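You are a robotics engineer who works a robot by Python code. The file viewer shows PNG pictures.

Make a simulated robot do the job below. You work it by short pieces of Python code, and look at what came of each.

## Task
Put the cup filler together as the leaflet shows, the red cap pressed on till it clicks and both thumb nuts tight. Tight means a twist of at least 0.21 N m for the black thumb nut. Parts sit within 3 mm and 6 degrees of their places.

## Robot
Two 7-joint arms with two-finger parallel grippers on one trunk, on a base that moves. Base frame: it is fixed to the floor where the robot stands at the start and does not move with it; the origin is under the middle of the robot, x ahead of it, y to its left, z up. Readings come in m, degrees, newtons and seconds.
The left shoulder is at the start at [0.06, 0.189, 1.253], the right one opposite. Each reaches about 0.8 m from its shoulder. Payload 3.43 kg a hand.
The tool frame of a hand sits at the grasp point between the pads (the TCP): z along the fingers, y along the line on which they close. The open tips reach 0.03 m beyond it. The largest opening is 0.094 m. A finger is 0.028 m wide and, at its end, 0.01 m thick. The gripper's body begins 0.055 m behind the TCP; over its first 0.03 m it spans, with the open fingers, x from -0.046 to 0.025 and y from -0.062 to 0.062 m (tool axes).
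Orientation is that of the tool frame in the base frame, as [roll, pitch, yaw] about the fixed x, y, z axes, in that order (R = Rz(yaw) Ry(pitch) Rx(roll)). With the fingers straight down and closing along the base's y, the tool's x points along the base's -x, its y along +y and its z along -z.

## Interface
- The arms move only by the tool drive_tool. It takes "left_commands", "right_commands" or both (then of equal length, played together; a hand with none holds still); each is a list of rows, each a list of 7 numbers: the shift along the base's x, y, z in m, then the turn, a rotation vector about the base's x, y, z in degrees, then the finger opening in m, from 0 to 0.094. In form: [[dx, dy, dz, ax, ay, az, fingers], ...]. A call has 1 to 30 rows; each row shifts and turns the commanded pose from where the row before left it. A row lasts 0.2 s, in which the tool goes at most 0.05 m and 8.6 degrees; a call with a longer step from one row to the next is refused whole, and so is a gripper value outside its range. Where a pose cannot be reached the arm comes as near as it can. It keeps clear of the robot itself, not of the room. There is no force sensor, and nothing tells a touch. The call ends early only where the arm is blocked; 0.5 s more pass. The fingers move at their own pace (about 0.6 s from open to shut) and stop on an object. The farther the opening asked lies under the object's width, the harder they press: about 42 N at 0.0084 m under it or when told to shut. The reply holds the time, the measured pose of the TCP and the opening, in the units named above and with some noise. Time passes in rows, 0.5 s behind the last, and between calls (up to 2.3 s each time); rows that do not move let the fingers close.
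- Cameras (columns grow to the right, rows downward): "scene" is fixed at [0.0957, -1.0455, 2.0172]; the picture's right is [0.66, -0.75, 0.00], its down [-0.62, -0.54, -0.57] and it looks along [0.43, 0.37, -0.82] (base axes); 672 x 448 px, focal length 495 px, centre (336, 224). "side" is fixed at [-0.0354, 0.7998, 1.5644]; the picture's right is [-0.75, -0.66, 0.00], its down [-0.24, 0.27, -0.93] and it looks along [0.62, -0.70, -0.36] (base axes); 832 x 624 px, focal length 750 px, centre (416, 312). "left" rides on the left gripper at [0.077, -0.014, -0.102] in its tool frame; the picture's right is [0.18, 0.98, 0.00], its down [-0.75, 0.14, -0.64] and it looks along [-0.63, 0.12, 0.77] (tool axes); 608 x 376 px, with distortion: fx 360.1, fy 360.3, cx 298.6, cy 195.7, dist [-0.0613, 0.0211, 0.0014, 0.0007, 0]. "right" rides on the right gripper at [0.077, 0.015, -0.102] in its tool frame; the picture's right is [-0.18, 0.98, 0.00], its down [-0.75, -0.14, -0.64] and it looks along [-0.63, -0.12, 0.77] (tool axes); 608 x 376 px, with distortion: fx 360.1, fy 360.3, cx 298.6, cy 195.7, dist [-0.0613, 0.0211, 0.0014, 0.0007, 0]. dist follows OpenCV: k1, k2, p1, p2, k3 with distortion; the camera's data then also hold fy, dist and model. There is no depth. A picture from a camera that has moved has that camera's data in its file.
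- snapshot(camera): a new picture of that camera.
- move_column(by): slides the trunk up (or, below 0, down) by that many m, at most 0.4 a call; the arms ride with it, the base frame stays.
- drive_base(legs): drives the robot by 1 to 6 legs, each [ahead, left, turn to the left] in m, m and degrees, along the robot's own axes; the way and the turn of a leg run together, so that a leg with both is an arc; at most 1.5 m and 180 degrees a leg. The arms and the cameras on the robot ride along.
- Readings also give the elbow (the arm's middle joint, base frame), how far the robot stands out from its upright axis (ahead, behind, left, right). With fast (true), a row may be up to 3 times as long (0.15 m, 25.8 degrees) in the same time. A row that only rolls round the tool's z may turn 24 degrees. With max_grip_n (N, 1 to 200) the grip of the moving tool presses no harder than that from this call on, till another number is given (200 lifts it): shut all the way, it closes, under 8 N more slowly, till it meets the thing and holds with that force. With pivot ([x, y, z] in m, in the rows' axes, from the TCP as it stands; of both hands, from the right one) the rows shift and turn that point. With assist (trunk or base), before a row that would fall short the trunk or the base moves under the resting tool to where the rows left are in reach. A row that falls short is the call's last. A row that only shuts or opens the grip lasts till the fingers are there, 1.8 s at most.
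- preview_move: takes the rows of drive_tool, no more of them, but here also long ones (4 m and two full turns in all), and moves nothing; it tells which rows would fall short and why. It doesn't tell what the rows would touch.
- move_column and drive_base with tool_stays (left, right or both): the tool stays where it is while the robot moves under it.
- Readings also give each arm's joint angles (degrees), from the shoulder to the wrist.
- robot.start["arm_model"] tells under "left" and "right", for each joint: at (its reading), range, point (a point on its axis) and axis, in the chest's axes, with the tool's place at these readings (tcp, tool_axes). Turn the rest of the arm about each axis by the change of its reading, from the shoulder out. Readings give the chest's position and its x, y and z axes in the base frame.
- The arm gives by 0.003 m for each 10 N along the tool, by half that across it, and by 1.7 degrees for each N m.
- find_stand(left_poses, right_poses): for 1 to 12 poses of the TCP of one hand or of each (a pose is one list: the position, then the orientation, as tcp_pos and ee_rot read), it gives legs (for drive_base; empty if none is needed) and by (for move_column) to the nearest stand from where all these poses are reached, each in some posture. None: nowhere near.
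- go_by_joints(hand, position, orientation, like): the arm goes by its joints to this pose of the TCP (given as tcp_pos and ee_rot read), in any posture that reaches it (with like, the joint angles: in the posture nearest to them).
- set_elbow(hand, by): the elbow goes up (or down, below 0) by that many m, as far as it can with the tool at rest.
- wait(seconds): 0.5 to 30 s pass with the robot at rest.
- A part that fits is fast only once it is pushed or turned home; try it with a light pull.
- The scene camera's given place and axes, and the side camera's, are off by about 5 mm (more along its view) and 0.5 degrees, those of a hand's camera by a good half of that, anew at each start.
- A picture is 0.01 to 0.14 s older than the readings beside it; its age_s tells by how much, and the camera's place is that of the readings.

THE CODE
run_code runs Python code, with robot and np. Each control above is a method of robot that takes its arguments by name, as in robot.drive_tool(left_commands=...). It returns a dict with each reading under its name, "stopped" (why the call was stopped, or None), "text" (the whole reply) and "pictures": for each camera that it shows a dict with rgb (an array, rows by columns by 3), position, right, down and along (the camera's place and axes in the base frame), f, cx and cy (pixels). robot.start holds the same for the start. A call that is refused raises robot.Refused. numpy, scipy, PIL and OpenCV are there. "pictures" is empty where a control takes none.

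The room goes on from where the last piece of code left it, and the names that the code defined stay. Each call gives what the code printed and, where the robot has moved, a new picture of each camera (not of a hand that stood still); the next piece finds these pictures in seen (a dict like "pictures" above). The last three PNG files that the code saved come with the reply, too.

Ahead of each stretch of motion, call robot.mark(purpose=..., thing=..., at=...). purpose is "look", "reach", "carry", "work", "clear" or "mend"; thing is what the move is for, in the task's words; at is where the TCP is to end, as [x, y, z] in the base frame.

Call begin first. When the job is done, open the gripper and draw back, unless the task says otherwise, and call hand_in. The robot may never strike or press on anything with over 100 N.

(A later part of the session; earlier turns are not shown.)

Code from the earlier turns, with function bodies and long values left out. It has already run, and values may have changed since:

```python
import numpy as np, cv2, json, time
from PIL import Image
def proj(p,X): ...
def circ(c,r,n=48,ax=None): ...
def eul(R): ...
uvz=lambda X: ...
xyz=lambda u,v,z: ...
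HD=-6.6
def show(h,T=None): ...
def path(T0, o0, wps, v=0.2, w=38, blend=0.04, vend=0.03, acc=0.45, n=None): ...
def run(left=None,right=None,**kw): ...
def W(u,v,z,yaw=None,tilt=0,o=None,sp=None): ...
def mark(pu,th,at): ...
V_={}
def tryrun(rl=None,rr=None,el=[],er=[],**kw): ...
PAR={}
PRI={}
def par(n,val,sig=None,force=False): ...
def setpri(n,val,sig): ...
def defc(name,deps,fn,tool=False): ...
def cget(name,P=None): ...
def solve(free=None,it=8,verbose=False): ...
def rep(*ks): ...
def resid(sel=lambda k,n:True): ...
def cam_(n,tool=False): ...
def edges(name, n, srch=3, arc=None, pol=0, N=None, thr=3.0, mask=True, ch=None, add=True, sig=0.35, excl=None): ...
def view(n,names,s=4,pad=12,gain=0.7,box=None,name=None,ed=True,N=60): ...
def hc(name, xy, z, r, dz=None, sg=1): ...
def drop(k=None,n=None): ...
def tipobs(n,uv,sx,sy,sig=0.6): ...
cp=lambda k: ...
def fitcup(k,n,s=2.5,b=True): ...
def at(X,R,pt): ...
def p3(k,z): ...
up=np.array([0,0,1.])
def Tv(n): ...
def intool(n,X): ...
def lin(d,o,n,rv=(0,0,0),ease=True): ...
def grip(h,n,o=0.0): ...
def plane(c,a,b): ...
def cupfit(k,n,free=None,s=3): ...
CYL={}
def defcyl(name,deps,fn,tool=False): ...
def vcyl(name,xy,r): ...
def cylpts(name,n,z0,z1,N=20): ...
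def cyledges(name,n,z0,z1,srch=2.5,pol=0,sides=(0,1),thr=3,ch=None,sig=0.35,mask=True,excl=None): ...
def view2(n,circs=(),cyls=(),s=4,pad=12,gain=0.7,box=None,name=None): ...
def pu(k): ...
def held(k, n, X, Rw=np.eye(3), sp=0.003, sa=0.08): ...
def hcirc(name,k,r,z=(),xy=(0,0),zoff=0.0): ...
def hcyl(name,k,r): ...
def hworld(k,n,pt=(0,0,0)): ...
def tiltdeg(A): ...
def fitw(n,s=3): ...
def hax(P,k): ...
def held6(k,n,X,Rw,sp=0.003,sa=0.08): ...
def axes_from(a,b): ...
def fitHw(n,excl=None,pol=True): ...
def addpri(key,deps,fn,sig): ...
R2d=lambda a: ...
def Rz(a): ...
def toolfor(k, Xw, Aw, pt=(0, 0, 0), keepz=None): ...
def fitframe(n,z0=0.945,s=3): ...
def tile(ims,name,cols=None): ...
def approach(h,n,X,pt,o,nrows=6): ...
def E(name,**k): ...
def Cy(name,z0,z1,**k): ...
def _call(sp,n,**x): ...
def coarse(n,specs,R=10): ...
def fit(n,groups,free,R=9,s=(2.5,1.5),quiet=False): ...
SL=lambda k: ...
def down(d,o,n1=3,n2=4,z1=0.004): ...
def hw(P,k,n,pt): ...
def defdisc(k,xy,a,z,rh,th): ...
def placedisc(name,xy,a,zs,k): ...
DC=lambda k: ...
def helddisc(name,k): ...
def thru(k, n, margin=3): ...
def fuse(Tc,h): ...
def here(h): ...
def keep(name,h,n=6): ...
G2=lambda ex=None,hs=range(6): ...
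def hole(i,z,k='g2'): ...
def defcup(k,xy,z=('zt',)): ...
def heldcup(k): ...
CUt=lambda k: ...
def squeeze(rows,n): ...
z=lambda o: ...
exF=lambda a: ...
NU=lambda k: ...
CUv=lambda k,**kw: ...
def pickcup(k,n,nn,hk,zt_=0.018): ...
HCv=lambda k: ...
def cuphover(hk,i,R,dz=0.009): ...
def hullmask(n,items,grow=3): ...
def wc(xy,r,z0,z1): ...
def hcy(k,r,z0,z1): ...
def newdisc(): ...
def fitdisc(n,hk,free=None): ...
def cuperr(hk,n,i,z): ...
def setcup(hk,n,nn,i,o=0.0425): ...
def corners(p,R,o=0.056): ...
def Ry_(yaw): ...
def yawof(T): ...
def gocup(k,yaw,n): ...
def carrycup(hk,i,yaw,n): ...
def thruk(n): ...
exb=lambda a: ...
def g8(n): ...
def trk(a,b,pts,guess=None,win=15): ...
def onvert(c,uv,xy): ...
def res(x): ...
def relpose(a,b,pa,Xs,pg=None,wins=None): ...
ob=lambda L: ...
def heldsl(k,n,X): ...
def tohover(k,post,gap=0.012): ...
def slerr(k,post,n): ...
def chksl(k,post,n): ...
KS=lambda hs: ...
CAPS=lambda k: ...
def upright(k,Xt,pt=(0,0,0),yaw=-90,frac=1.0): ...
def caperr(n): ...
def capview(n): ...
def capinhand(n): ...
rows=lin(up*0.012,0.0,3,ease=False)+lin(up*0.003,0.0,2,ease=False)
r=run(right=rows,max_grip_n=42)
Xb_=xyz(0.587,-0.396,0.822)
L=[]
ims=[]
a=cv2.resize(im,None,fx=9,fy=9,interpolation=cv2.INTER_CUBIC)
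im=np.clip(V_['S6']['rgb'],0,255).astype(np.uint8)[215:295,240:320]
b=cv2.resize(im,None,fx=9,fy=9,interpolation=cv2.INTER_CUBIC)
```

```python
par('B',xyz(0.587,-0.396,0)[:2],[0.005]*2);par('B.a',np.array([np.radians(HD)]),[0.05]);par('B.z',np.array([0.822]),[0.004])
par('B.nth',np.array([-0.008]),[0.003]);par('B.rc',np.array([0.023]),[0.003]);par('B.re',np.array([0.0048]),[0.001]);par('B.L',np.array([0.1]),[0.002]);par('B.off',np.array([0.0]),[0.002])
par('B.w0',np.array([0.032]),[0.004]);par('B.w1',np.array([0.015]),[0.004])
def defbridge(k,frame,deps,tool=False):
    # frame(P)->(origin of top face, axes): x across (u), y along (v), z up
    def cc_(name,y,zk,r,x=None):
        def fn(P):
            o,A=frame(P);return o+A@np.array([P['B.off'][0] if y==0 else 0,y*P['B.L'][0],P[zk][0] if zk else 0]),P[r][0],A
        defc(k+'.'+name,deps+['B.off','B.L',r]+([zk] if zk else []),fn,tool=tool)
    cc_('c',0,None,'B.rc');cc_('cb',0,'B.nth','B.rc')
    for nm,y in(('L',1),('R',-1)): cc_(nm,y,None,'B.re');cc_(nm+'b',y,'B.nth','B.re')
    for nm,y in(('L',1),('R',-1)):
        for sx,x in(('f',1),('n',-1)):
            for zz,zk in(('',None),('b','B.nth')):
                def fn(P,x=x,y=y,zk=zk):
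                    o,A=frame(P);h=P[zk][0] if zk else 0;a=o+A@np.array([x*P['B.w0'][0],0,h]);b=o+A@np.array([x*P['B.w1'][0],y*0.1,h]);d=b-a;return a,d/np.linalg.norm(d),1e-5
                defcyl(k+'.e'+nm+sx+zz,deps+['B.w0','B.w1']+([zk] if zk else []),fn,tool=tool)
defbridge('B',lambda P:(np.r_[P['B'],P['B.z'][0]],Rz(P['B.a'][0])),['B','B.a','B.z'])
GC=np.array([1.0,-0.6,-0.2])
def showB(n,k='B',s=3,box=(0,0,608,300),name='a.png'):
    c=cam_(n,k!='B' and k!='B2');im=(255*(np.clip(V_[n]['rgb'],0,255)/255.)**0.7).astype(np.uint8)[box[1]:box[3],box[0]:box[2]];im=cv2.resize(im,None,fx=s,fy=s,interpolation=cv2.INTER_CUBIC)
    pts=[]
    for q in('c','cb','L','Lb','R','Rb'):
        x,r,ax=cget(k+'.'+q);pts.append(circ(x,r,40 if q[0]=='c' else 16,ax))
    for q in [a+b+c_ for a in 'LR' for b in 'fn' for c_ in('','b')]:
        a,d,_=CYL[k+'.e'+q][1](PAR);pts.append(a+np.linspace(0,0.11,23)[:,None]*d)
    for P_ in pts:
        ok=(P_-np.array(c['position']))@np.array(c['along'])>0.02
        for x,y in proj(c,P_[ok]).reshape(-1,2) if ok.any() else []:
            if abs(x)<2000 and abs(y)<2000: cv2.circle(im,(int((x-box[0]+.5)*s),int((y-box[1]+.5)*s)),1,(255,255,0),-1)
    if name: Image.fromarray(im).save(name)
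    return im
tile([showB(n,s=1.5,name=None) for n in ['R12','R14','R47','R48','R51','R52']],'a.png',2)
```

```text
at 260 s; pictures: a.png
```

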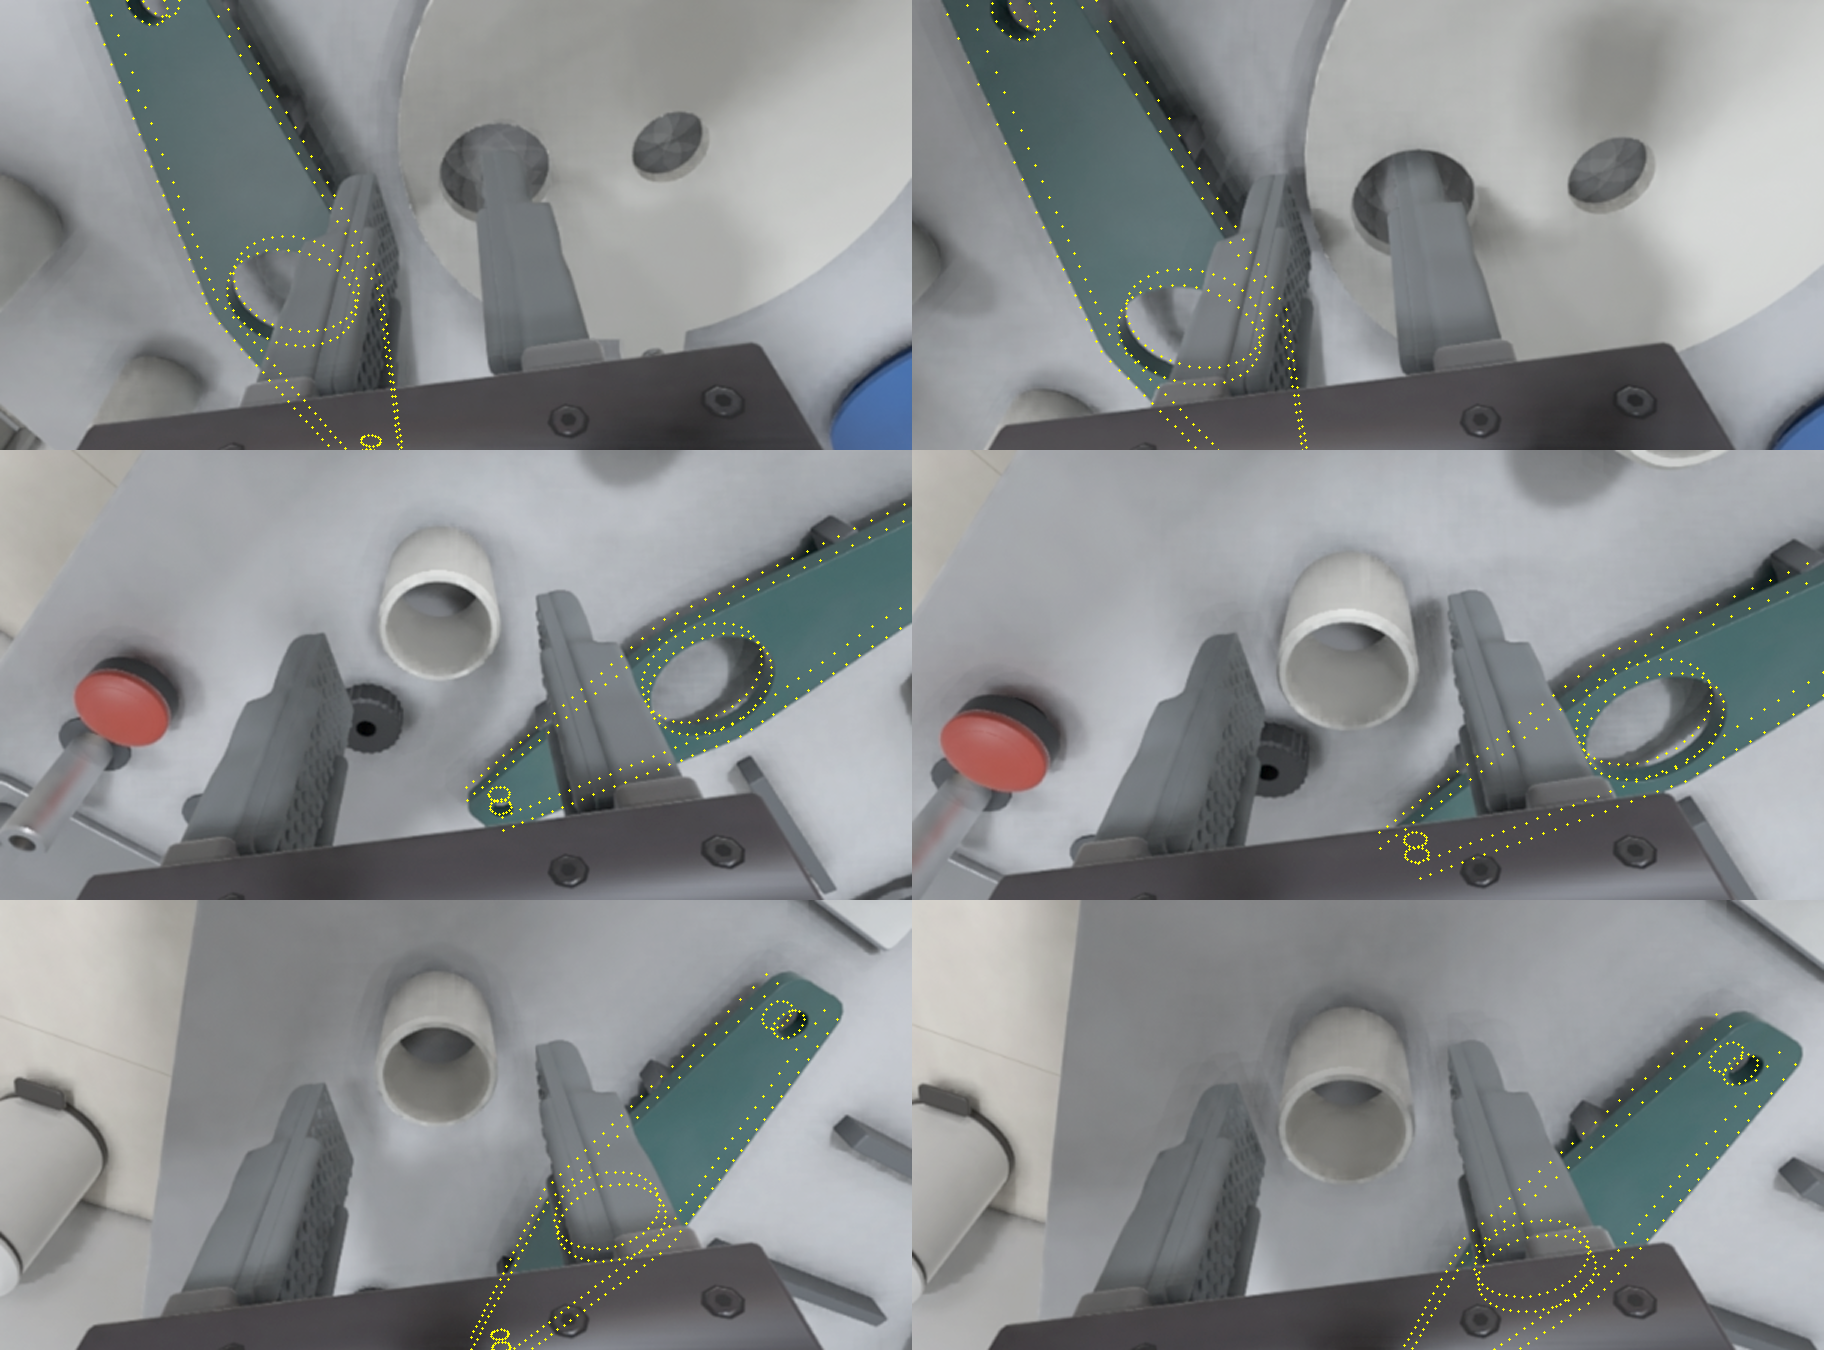

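```python
frB=['B','B.a','B.z','B.nth','B.rc','B.re','B.L','B.w0','B.w1','B.off']
Ln=lambda k,a=0.015,b=0.1,**kw:Cy(k,a,b,sides=(0,),**kw)
PAR['B.nth'][:]=-0.006
for it in range(2):
    R_=3 if it==0 else 1
    for n in('R47','R48'):
        fit(n,[[E('B.c',arc=(0,75),pol=-1),E('B.cb',arc=(180,55),pol=-1)],[Ln('B.eLf')]],frB+['vd.'+n],R=R_)
    fit('R47',[[E('B.R',arc=(0,70),pol=-1),E('B.R',arc=(180,70),pol=1,thr=1)]][:0]+[[E('B.R',arc=(0,80),pol=-1)],[Ln('B.eRf',0.05,0.1)]],frB+['vd.R47'],R=R_)
    for n in('R51','R52'):
        fit(n,[[E('B.L',thr=1.5)],[Ln('B.eLf',0.03,0.1)]],frB+['vd.'+n],R=R_)
    for n in('R12','R14'):
        fit(n,[[E('B.c',arc=(0,75),pol=-1)],[E('B.L',thr=1.5)],[Ln('B.eLn')]],frB+['vd.'+n],R=R_)
solve(frB+['vd.'+n for n in ['R12','R14','R47','R48','R51','R52']]);rep(*frB);print(pu('B'),np.degrees(PAR['B.a'])-HD)
tile([showB('R47',s=3,box=(290,20,608,270),name=None),showB('R52',s=3,box=(380,50,608,260),name=None),showB('R14',s=3,box=(0,0,260,280),name=None),showB('R48',s=3,box=(330,40,608,270),name=None)],'a.png',2)
```

```text
R47 [[2.5, -0.5], [1.0, 1.0]] {'B.c': (34, 0.24), 'B.cb': (17, 0.18), 'B.eLf': (18, 0.05)}
R48 [[0.5, 0.0], [0.0, 0.5]] {'B.c': (32, 0.12), 'B.cb': (32, 0.26), 'B.eLf': (12, 0.08)}
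R47 [[-3.0, -2.0], [-2.0, 0.5]] {'B.R': (4, 0.18), 'B.eRf': (5, 0.11)}
R51 [[1.0, -1.0], [0.0, 0.5]] {'B.L': (25, 0.27), 'B.eLf': (30, 0.06)}
R52 [[0.5, 0.0], [0.0, 0.0]] {'B.L': (26, 0.25), 'B.eLf': (28, 0.08)}
R12 [[-1.0, -0.5], [-1.0, 0.5], [-0.5, -0.5]] {'B.c': (18, 0.52), 'B.L': (13, 0.41), 'B.eLn': (30, 0.13)}
R14 [[0.0, 0.5], [0.5, 1.0], [0.5, 0.0]] {'B.c': (17, 0.28), 'B.L': (24, 0.46), 'B.eLn': (30, 0.1)}
R47 [[0.5, -0.5], [0.0, 0.0]] {'B.c': (36, 0.33), 'B.cb': (17, 0.16), 'B.eLf': (18, 0.07)}
R48 [[0.0, 0.0], [0.0, 0.0]] {'B.c': (33, 0.18), 'B.cb': (32, 0.32), 'B.eLf': (12, 0.05)}
R47 [[-1.0, -1.0], [0.0, 0.0]] {'B.R': (5, 0.28), 'B.eRf': (5, 0.15)}
R51 [[0.0, 0.0], [0.0, 0.0]] {'B.L': (25, 0.33), 'B.eLf': (30, 0.06)}
R52 [[0.0, 0.0], [0.0, 0.0]] {'B.L': (27, 0.36), 'B.eLf': (28, 0.08)}
R12 [[0.0, -0.5], [0.0, 0.0], [0.0, 0.0]] {'B.c': (18, 0.48), 'B.L': (15, 0.74), 'B.eLn': (30, 0.1)}
R14 [[0.0, 0.0], [0.0, 0.0], [0.0, 0.0]] {'B.c': (16, 0.28), 'B.L': (25, 0.42), 'B.eLn': (30, 0.1)}
B [ 538.16 -460.52] +- [0.11 0.09]
B.a [-114.18] +- [1.09]
B.z [823.18] +- [0.12]
B.nth [-7.49] +- [0.23]
B.rc [23.] +- [0.1]
B.re [4.84] +- [0.03]
B.L [100.01] +- [0.09]
B.w0 [31.2] +- [0.15]
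B.w1 [14.49] +- [0.1]
B.off [0.07] +- [0.14]
[ 0.5875 -0.3956] [0.0577]
at 260 s; pictures: a.png
```

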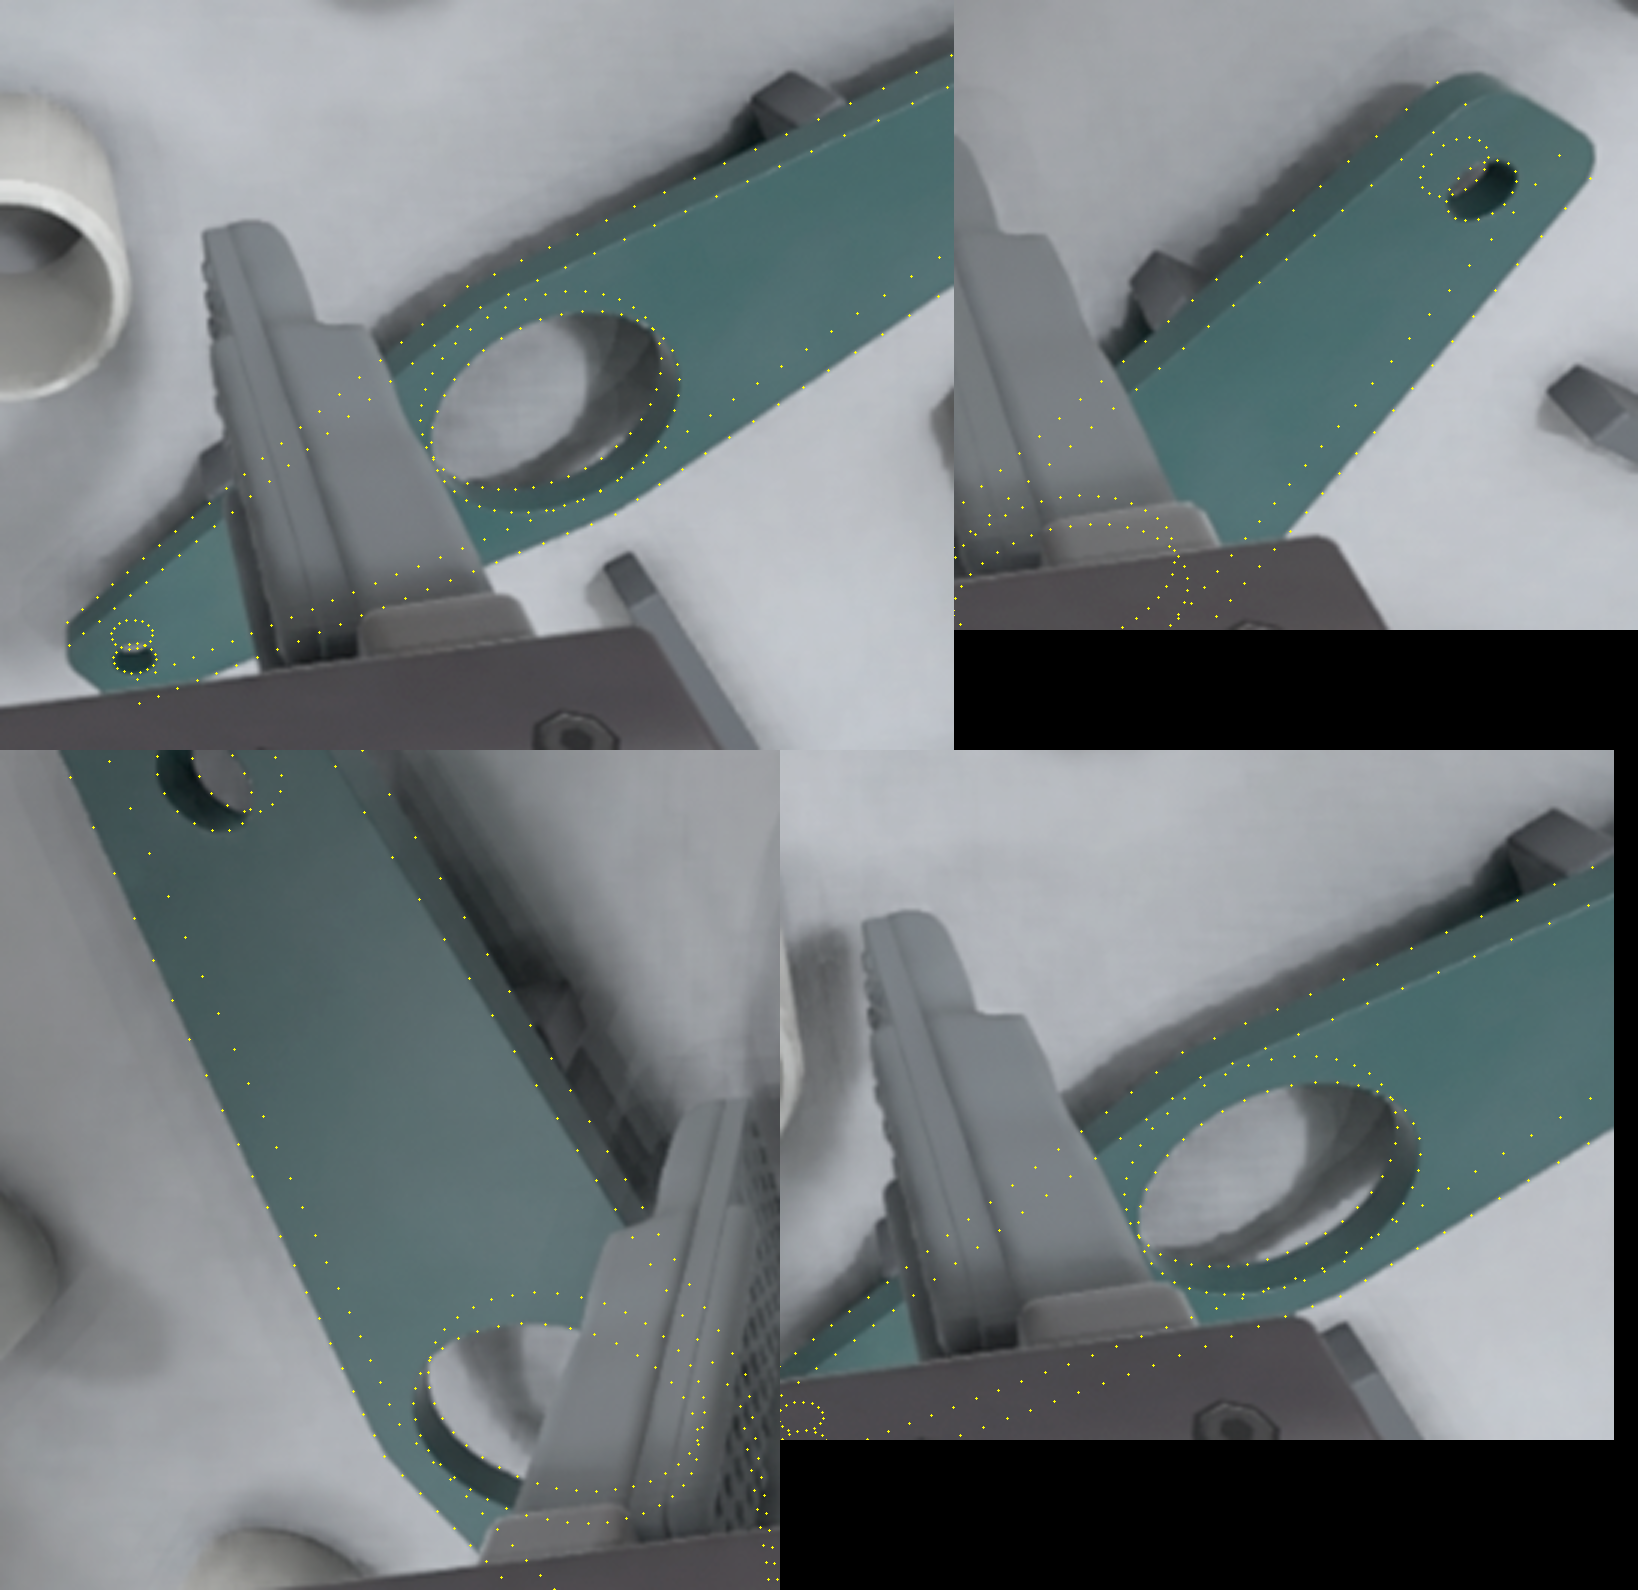

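```python
T0=here('right');p0=T0[:3,3]
u,v=pu('B');ug=u+0.025
rows=path(T0,0.046,[(p0+up*0.058,None,0.046),W(0.56,-0.62,1.055,-90,0,0.034),W(ug,v-0.03,0.96,-90,0,0.026),W(ug,v,0.91,-90,0,0.026),W(ug,v,0.872,-90,0,0.026)],v=0.24,blend=0.04)
mark('reach','green bridge',xyz(ug,v,0.843));print(len(rows))
tryrun(None,rows)
keep('R96','right')
showB('R96')
```

```text
14
right uvz [ 0.614  -0.3958  0.8719] rot [  0.05  -0.05 -90.12] open 0.0256 q [-15.7, 41.4, 40.1, 93.3, 0.2, 5.1, 104.8] chest [0.2068, -0.3159, 1.2364]
at 263 s; pictures: scene, right, side, a.png
```

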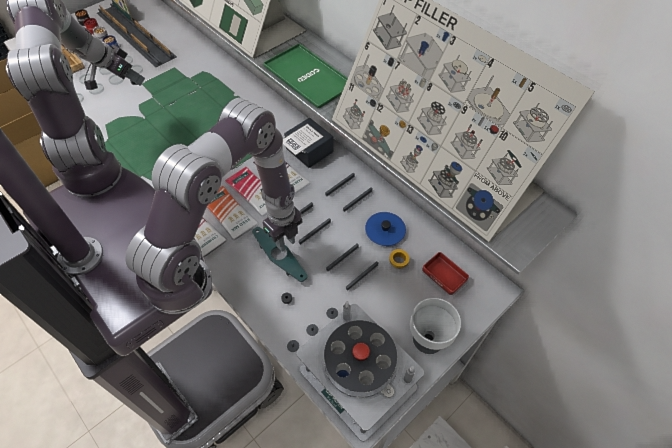

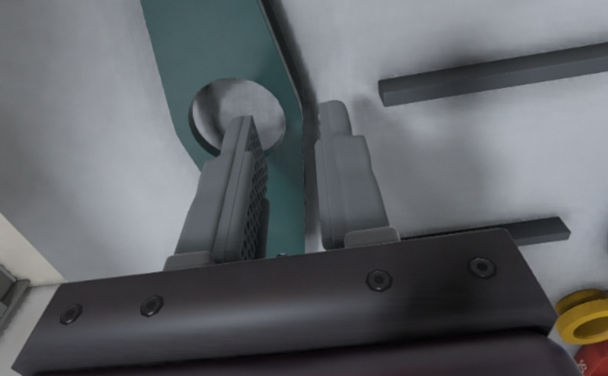

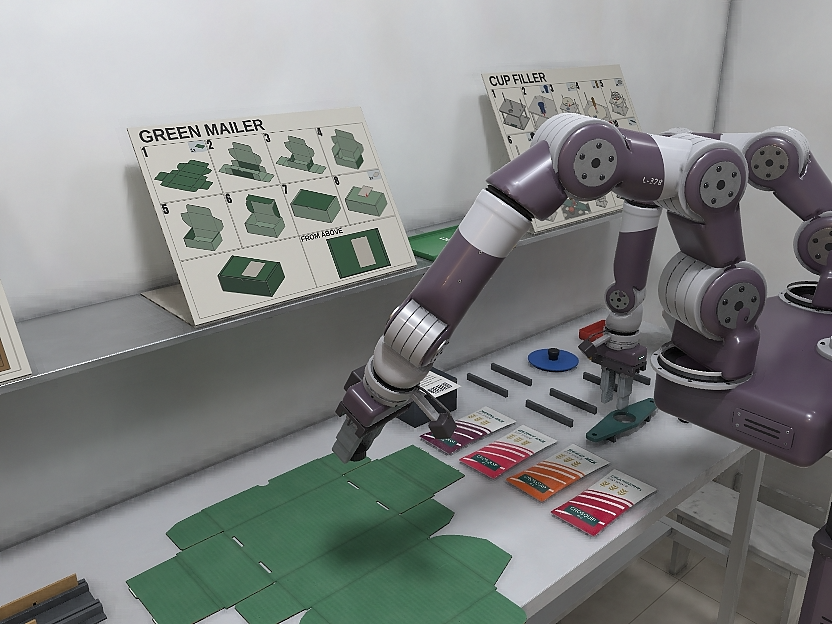

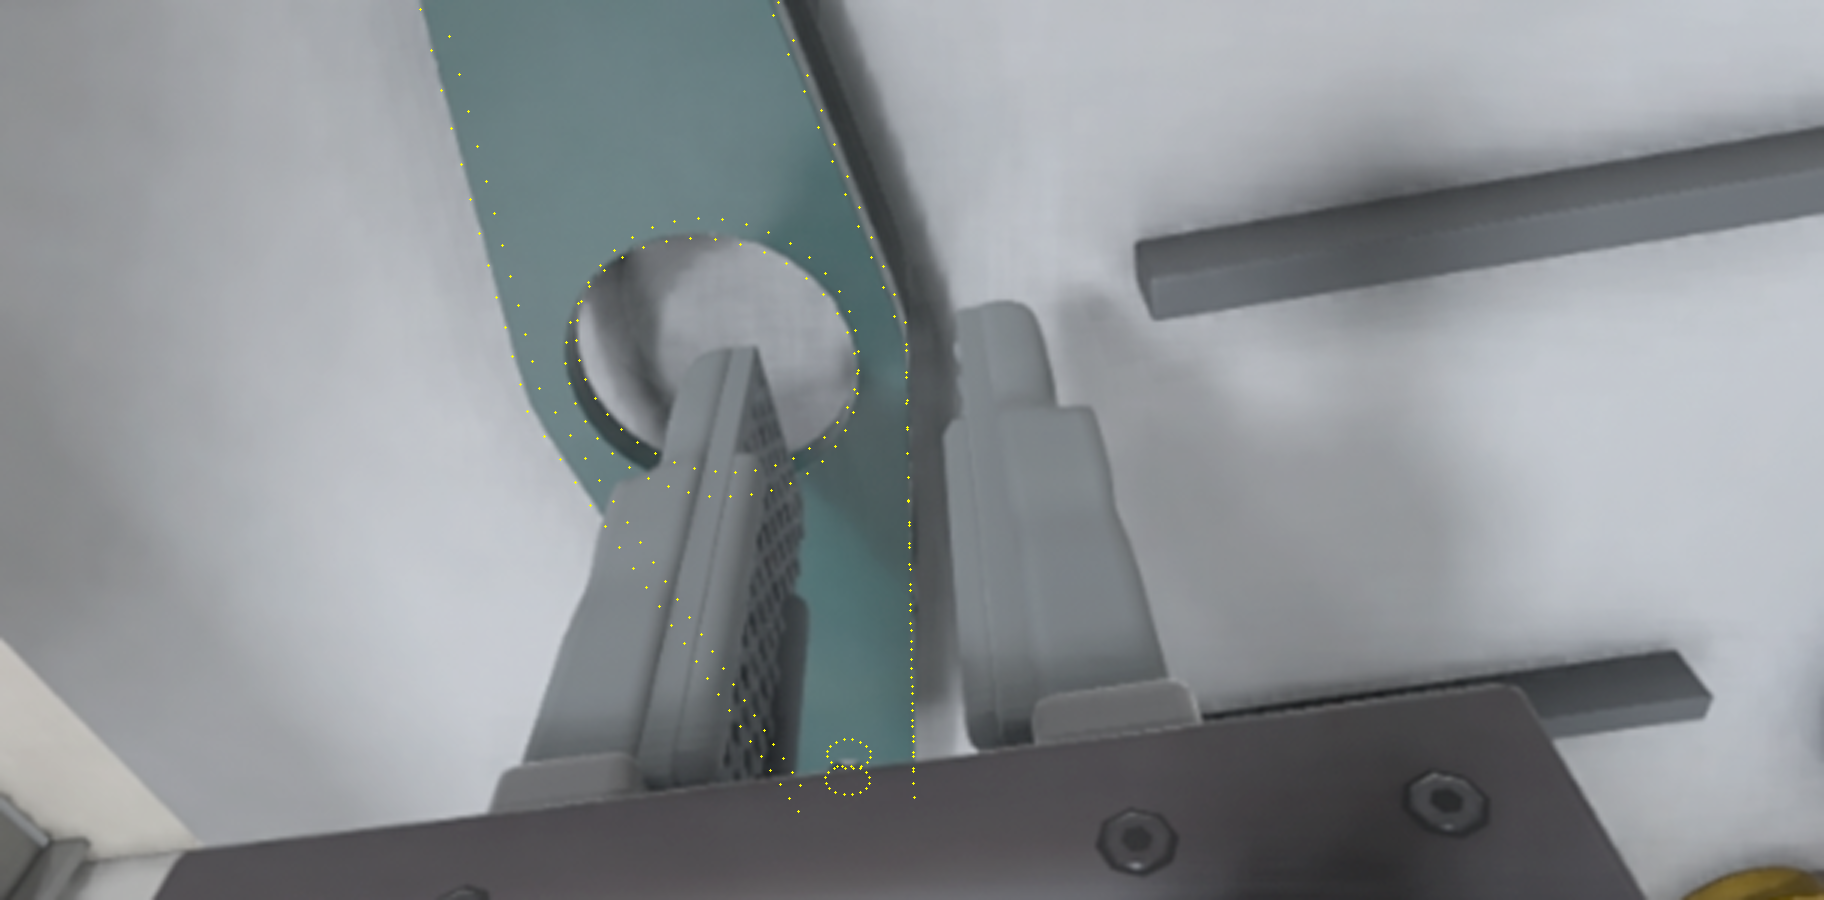

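```python
BS=lambda k:[E(k+'.c',arc=(0,85),pol=-1,thr=2),E(k+'.cb',arc=(180,70),pol=-1,thr=2),Ln(k+'.eLn',0.008,0.06,thr=2),Ln(k+'.eRn',0.008,0.03,thr=2),Ln(k+'.eRf',0.012,0.08,ch=GC,thr=1.5),Ln(k+'.eLfb',0.012,0.06,ch=GC,thr=1.5)]
fit('R96',[BS('B')],frB+['vd.R96'],R=3)
X=p3('B',PAR['B.z'][0]);print(intool('R96',X),np.degrees(PAR['B.a'])-HD,yawof(Tv('R96')))
rows=approach('right','R96',X,(0,-0.025,0.020),0.026,5)
tryrun(None,rows)
keep('R97','right')
fit('R97',[BS('B')],frB+['vd.R96','vd.R97'],R=4);rep(*frB)
X=p3('B',PAR['B.z'][0]);print(intool('R97',X));showB('R97');
```

```text
R96 [[1.0, 0.0]] {'B.c': (42, 0.56), 'B.cb': (25, 0.2), 'B.eLn': (29, 0.14), 'B.eRn': (13, 0.06), 'B.eRf': (30, 0.64), 'B.eLfb': (23, 1.41)}
[ 0.0004 -0.0267  0.0498] [0.0675] -90.19719898157729
right uvz [ 0.611  -0.3951  0.8429] rot [  0.08  -0.08 -90.17] open 0.0256 q [-16.0, 46.8, 40.9, 89.4, 0.7, 2.7, 104.5] chest [0.2068, -0.3159, 1.2364]
R97 [[0.0, 1.5]] {'B.c': (26, 0.88), 'B.cb': (20, 0.27), 'B.eLn': (30, 0.14), 'B.eRn': (11, 0.04), 'B.eRf': (21, 0.29), 'B.eLfb': (15, 0.59)}
B [ 538.14 -460.51] +- [0.05 0.05]
B.a [-114.42] +- [0.58]
B.z [823.15] +- [0.04]
B.nth [-7.47] +- [0.1]
B.rc [22.97] +- [0.04]
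B.re [4.84] +- [0.03]
B.L [100.01] +- [0.06]
B.w0 [31.21] +- [0.08]
B.w1 [14.56] +- [0.08]
B.off [0.11] +- [0.04]
[-0.0002 -0.0237  0.0192]
at 265 s; pictures: scene, right, side, a.png
```

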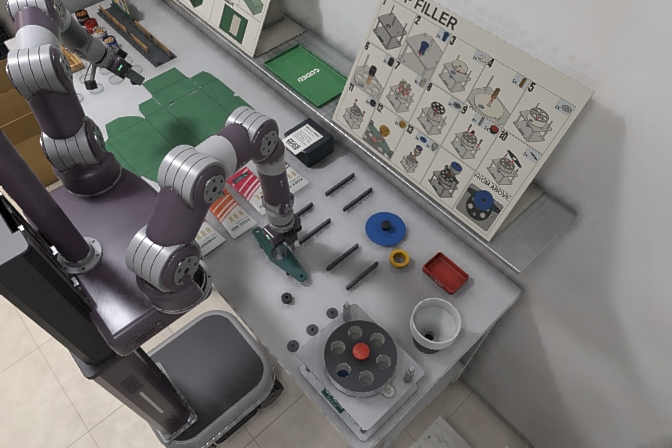

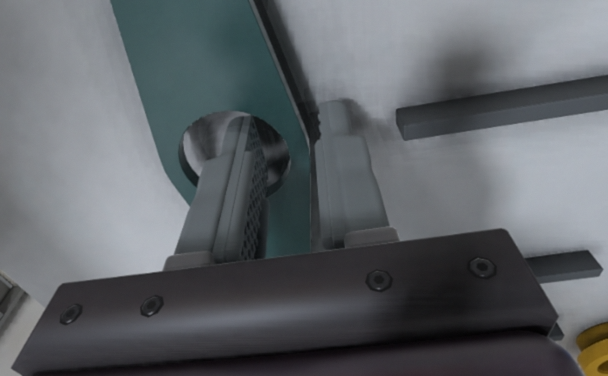

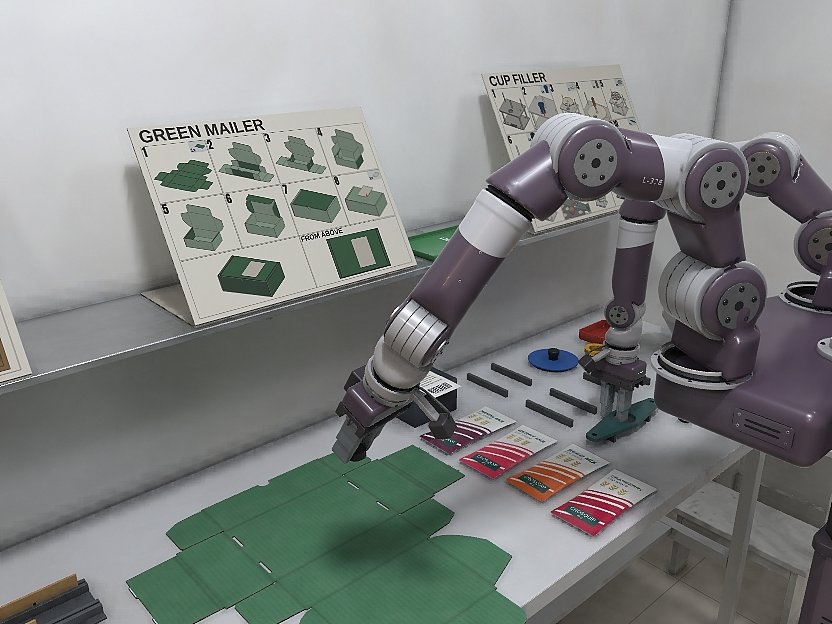

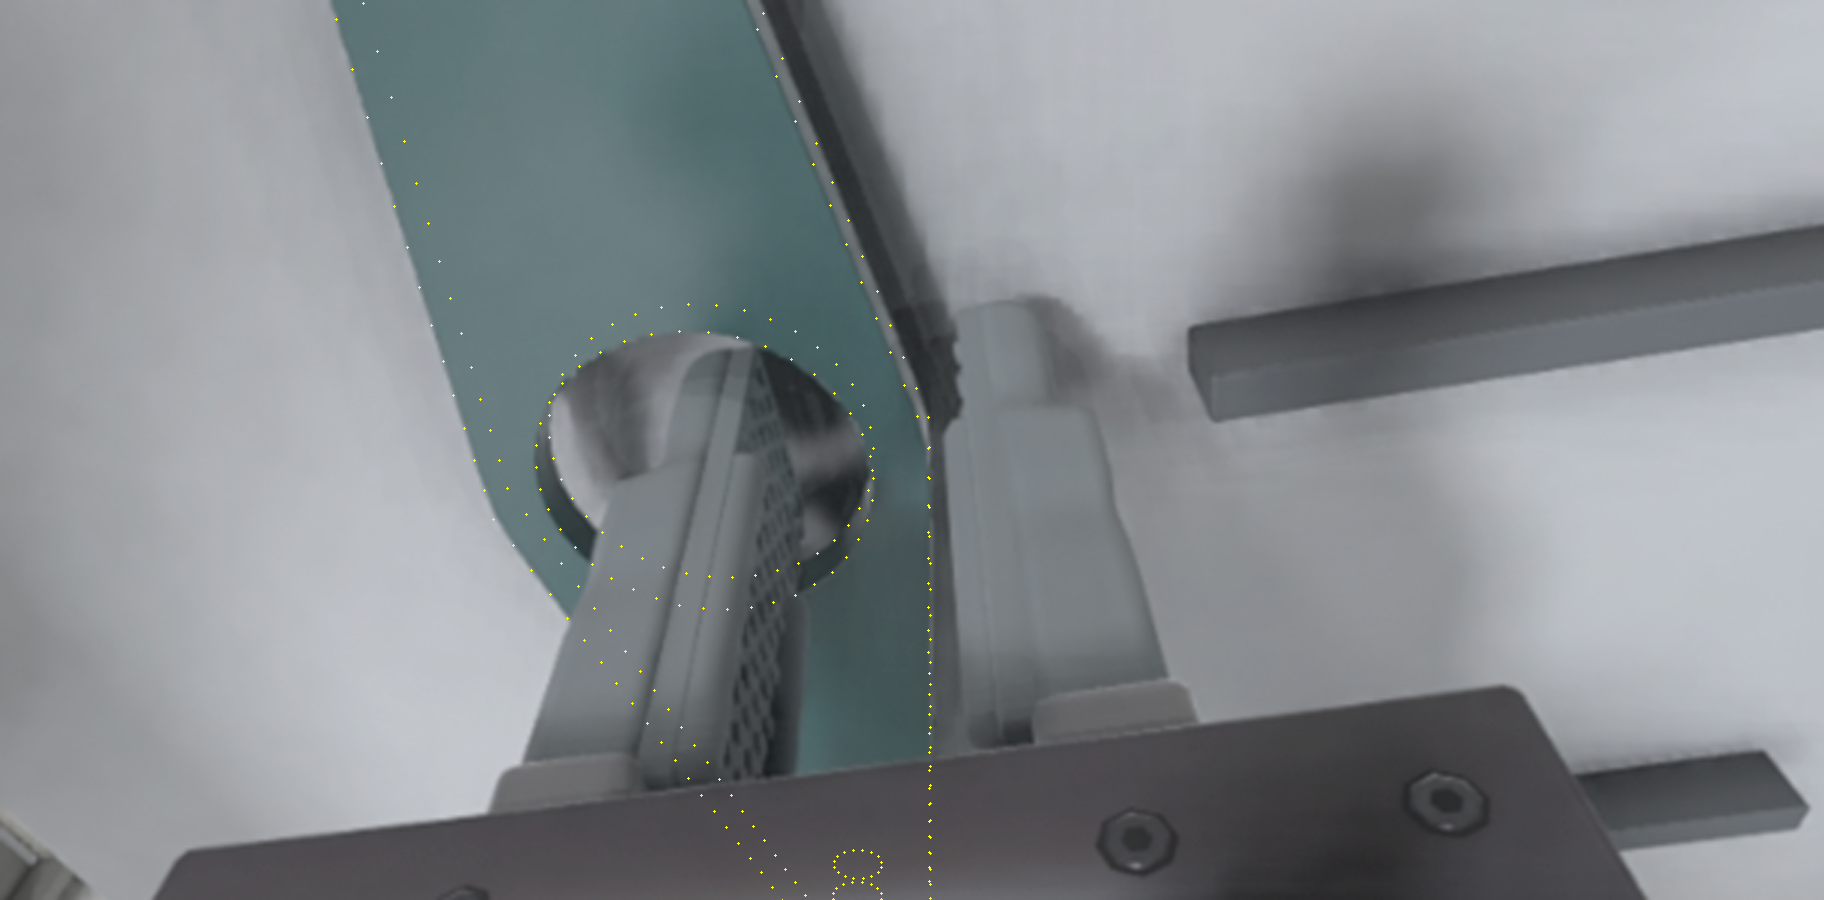

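```python
for n in('R96','R97'):
    for k in('B.eLfb','B.eRf','B.c'): drop(k,n)
BS=lambda k:[E(k+'.c',arc=(0,50),pol=-1,thr=2),E(k+'.cb',arc=(180,70),pol=-1,thr=2),Ln(k+'.eLn',0.008,0.06,thr=2),Ln(k+'.eRn',0.008,0.03,thr=2),Ln(k+'.eRf',0.02,0.08,thr=2),Ln(k+'.eLfb',0.012,0.06,thr=2)]
for n in('R96','R97'): fit(n,[BS('B')],frB+['vd.'+n],R=1,s=(1.5,1.0))
grip('right',42)
keep('R98','right')
X=p3('B',PAR['B.z'][0])
held6('HB','R98',X,Rz(PAR['B.a'][0]))
print(PAR['HB'],PRI['HB'])
defbridge('HB',lambda P:(P['HB'][:3],hax(P,'HB')),['HB'],tool=True)
fit('R98',[BS('HB')],['HB'],R=5);rep('HB');Xh,A=hworld('HB','R98');print(uvz(Xh),np.degrees(np.arctan2(A[1,0],A[0,0]))-HD,A[:,2])
showB('R98','HB');
```

```text
R96 [[0.0, 0.0]] {'B.cb': (25, 0.19), 'B.eLn': (29, 0.14), 'B.eRn': (13, 0.07), 'B.c': (24, 0.33), 'B.eRf': (27, 0.4), 'B.eLfb': (22, 0.13)}
R97 [[0.0, 0.0]] {'B.cb': (20, 0.33), 'B.eLn': (30, 0.1), 'B.eRn': (11, 0.06), 'B.c': (10, 0.61), 'B.eRf': (18, 0.57), 'B.eLfb': (27, 0.14)}
grip right 0.0122
[ 0.0002 -0.0243  0.0201  0.      0.      0.    ] (array([ 0.0002, -0.0243,  0.0201,  0.    ,  0.    ,  0.    ]), array([0.003, 0.003, 0.003, 0.08 , 0.08 , 0.08 ]))
R98 [[-1.5, 0.0]] {'HB.c': (10, 0.41), 'HB.cb': (26, 0.08), 'HB.eLn': (30, 0.1), 'HB.eRn': (21, 0.06), 'HB.eLfb': (26, 0.07)}
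HB [ -0.18 -24.44  19.31   4.96  -3.05   9.31] +- [0.2  0.12 0.41 6.07 9.13 3.41]
[ 0.5874 -0.3959  0.8239] 0.6309741947633265 [-0.0036 -0.0046  1.    ]
at 266 s; pictures: scene, right, side, a.png
```

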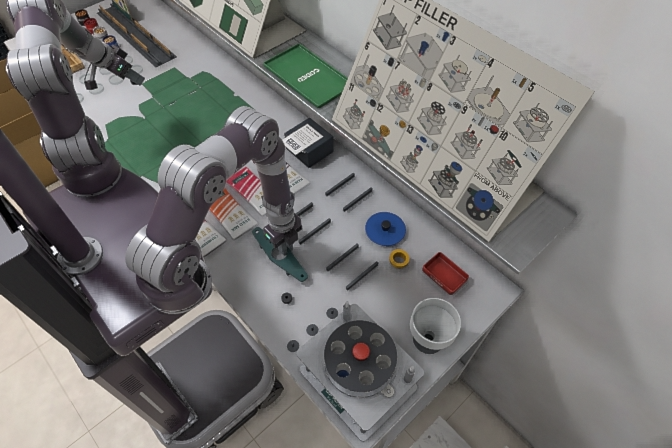

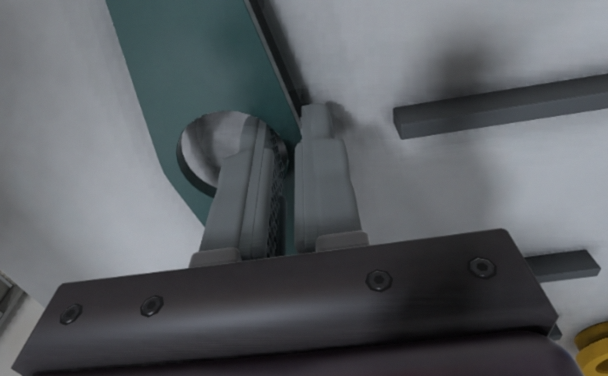

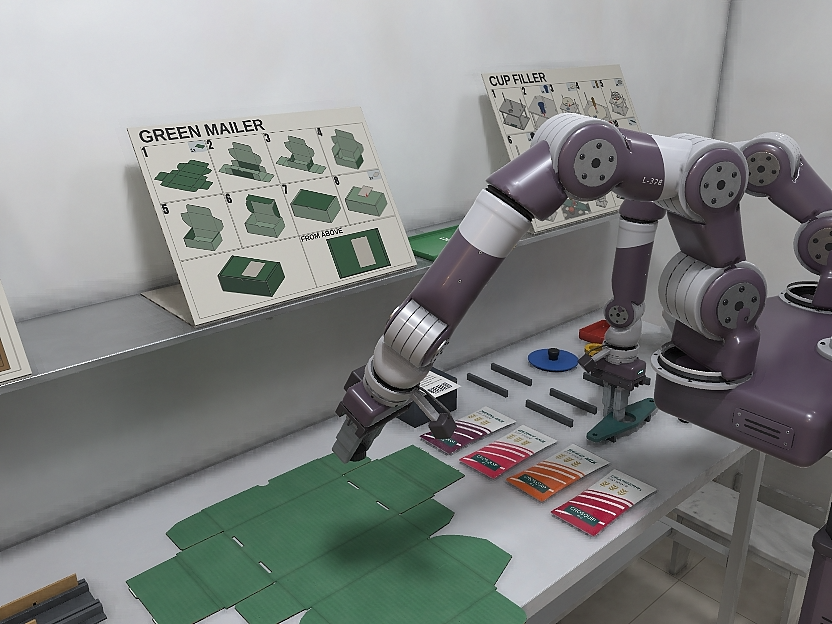

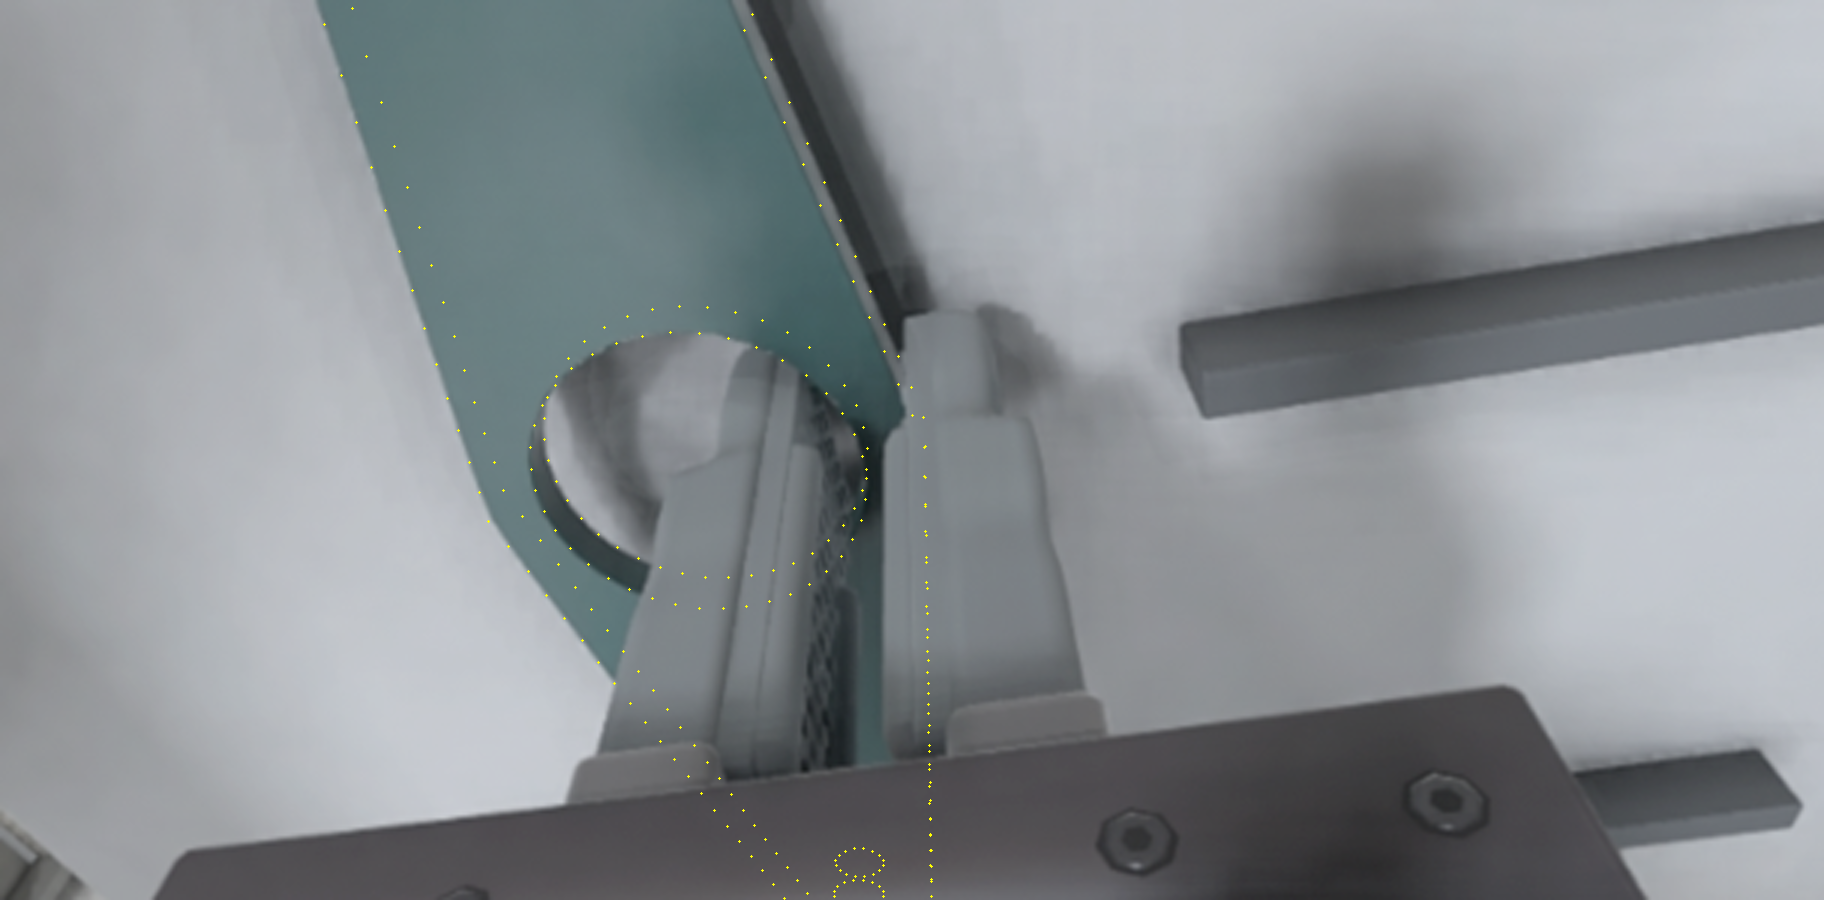

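```python
def posts():
    a,b=PAR['pL'],PAR['pR'];m=(a+b)/2;d=a-b;return m,np.arctan2(d[1],d[0])-np.pi/2,np.linalg.norm(d)
m,an,Lp=posts();print(uvz(np.r_[m,0]),np.degrees(an)-HD,Lp)
ZP=PAR['zd'][0]+PAR['post.h'][0]
setpri('HB',np.r_[PAR['HB'][:3],0,0,PAR['HB'][5]],[0.002]*3+[0.003,0.003,0.05]);solve(['HB']);rep('HB')
P,R=toolfor('HB',np.r_[m,ZP+0.009+0.0075],Rz(an));print(uvz(P),eul(R))
T0=Tv('R98');p0=T0[:3,3]
rows=lin(up*0.012,0.0,2,ease=False)
T1=T0.copy();T1[:3,3]+=up*0.012
rows+=path(T1,0.0,[(p0+up*0.10,None,0.0),(xyz(0.60,-0.47,1.055),None,0.0),(P+up*0.022,R,0.0),(P,R,0.0)],v=0.2,blend=0.045)
print(len(rows));mark('carry','green bridge',P-up*0.034)
tryrun(None,rows,max_grip_n=42)
keep('R99','right')
showB('R99','HB');
view2('R99',['K.rim','K.rimb','pR.t','pL.t']+['K.h%d'%i for i in range(6)],[],s=3,box=(0,0,608,300),name='b.png')
```

```text
[ 0.5645 -0.7953  0.    ] 0.03156756512903591 0.19955493066085092
HB [ -0.23 -24.42  19.36   1.98  -1.19  10.92] +- [0.11 0.1  0.2  2.46 2.75 2.26]
[ 0.5889 -0.7954  1.0351] [-179.9512    0.1595   82.6228]
18
right uvz [ 0.5891 -0.7957  1.0338] rot [  0.12  -0.25 -90.6 ] open 0.0121 q [46.3, 32.1, 23.4, 86.9, 0.2, 37.3, 43.2] chest [0.2052, -0.3175, 1.2352]
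at 270 s; pictures: scene, right, side, a.png, b.png
```

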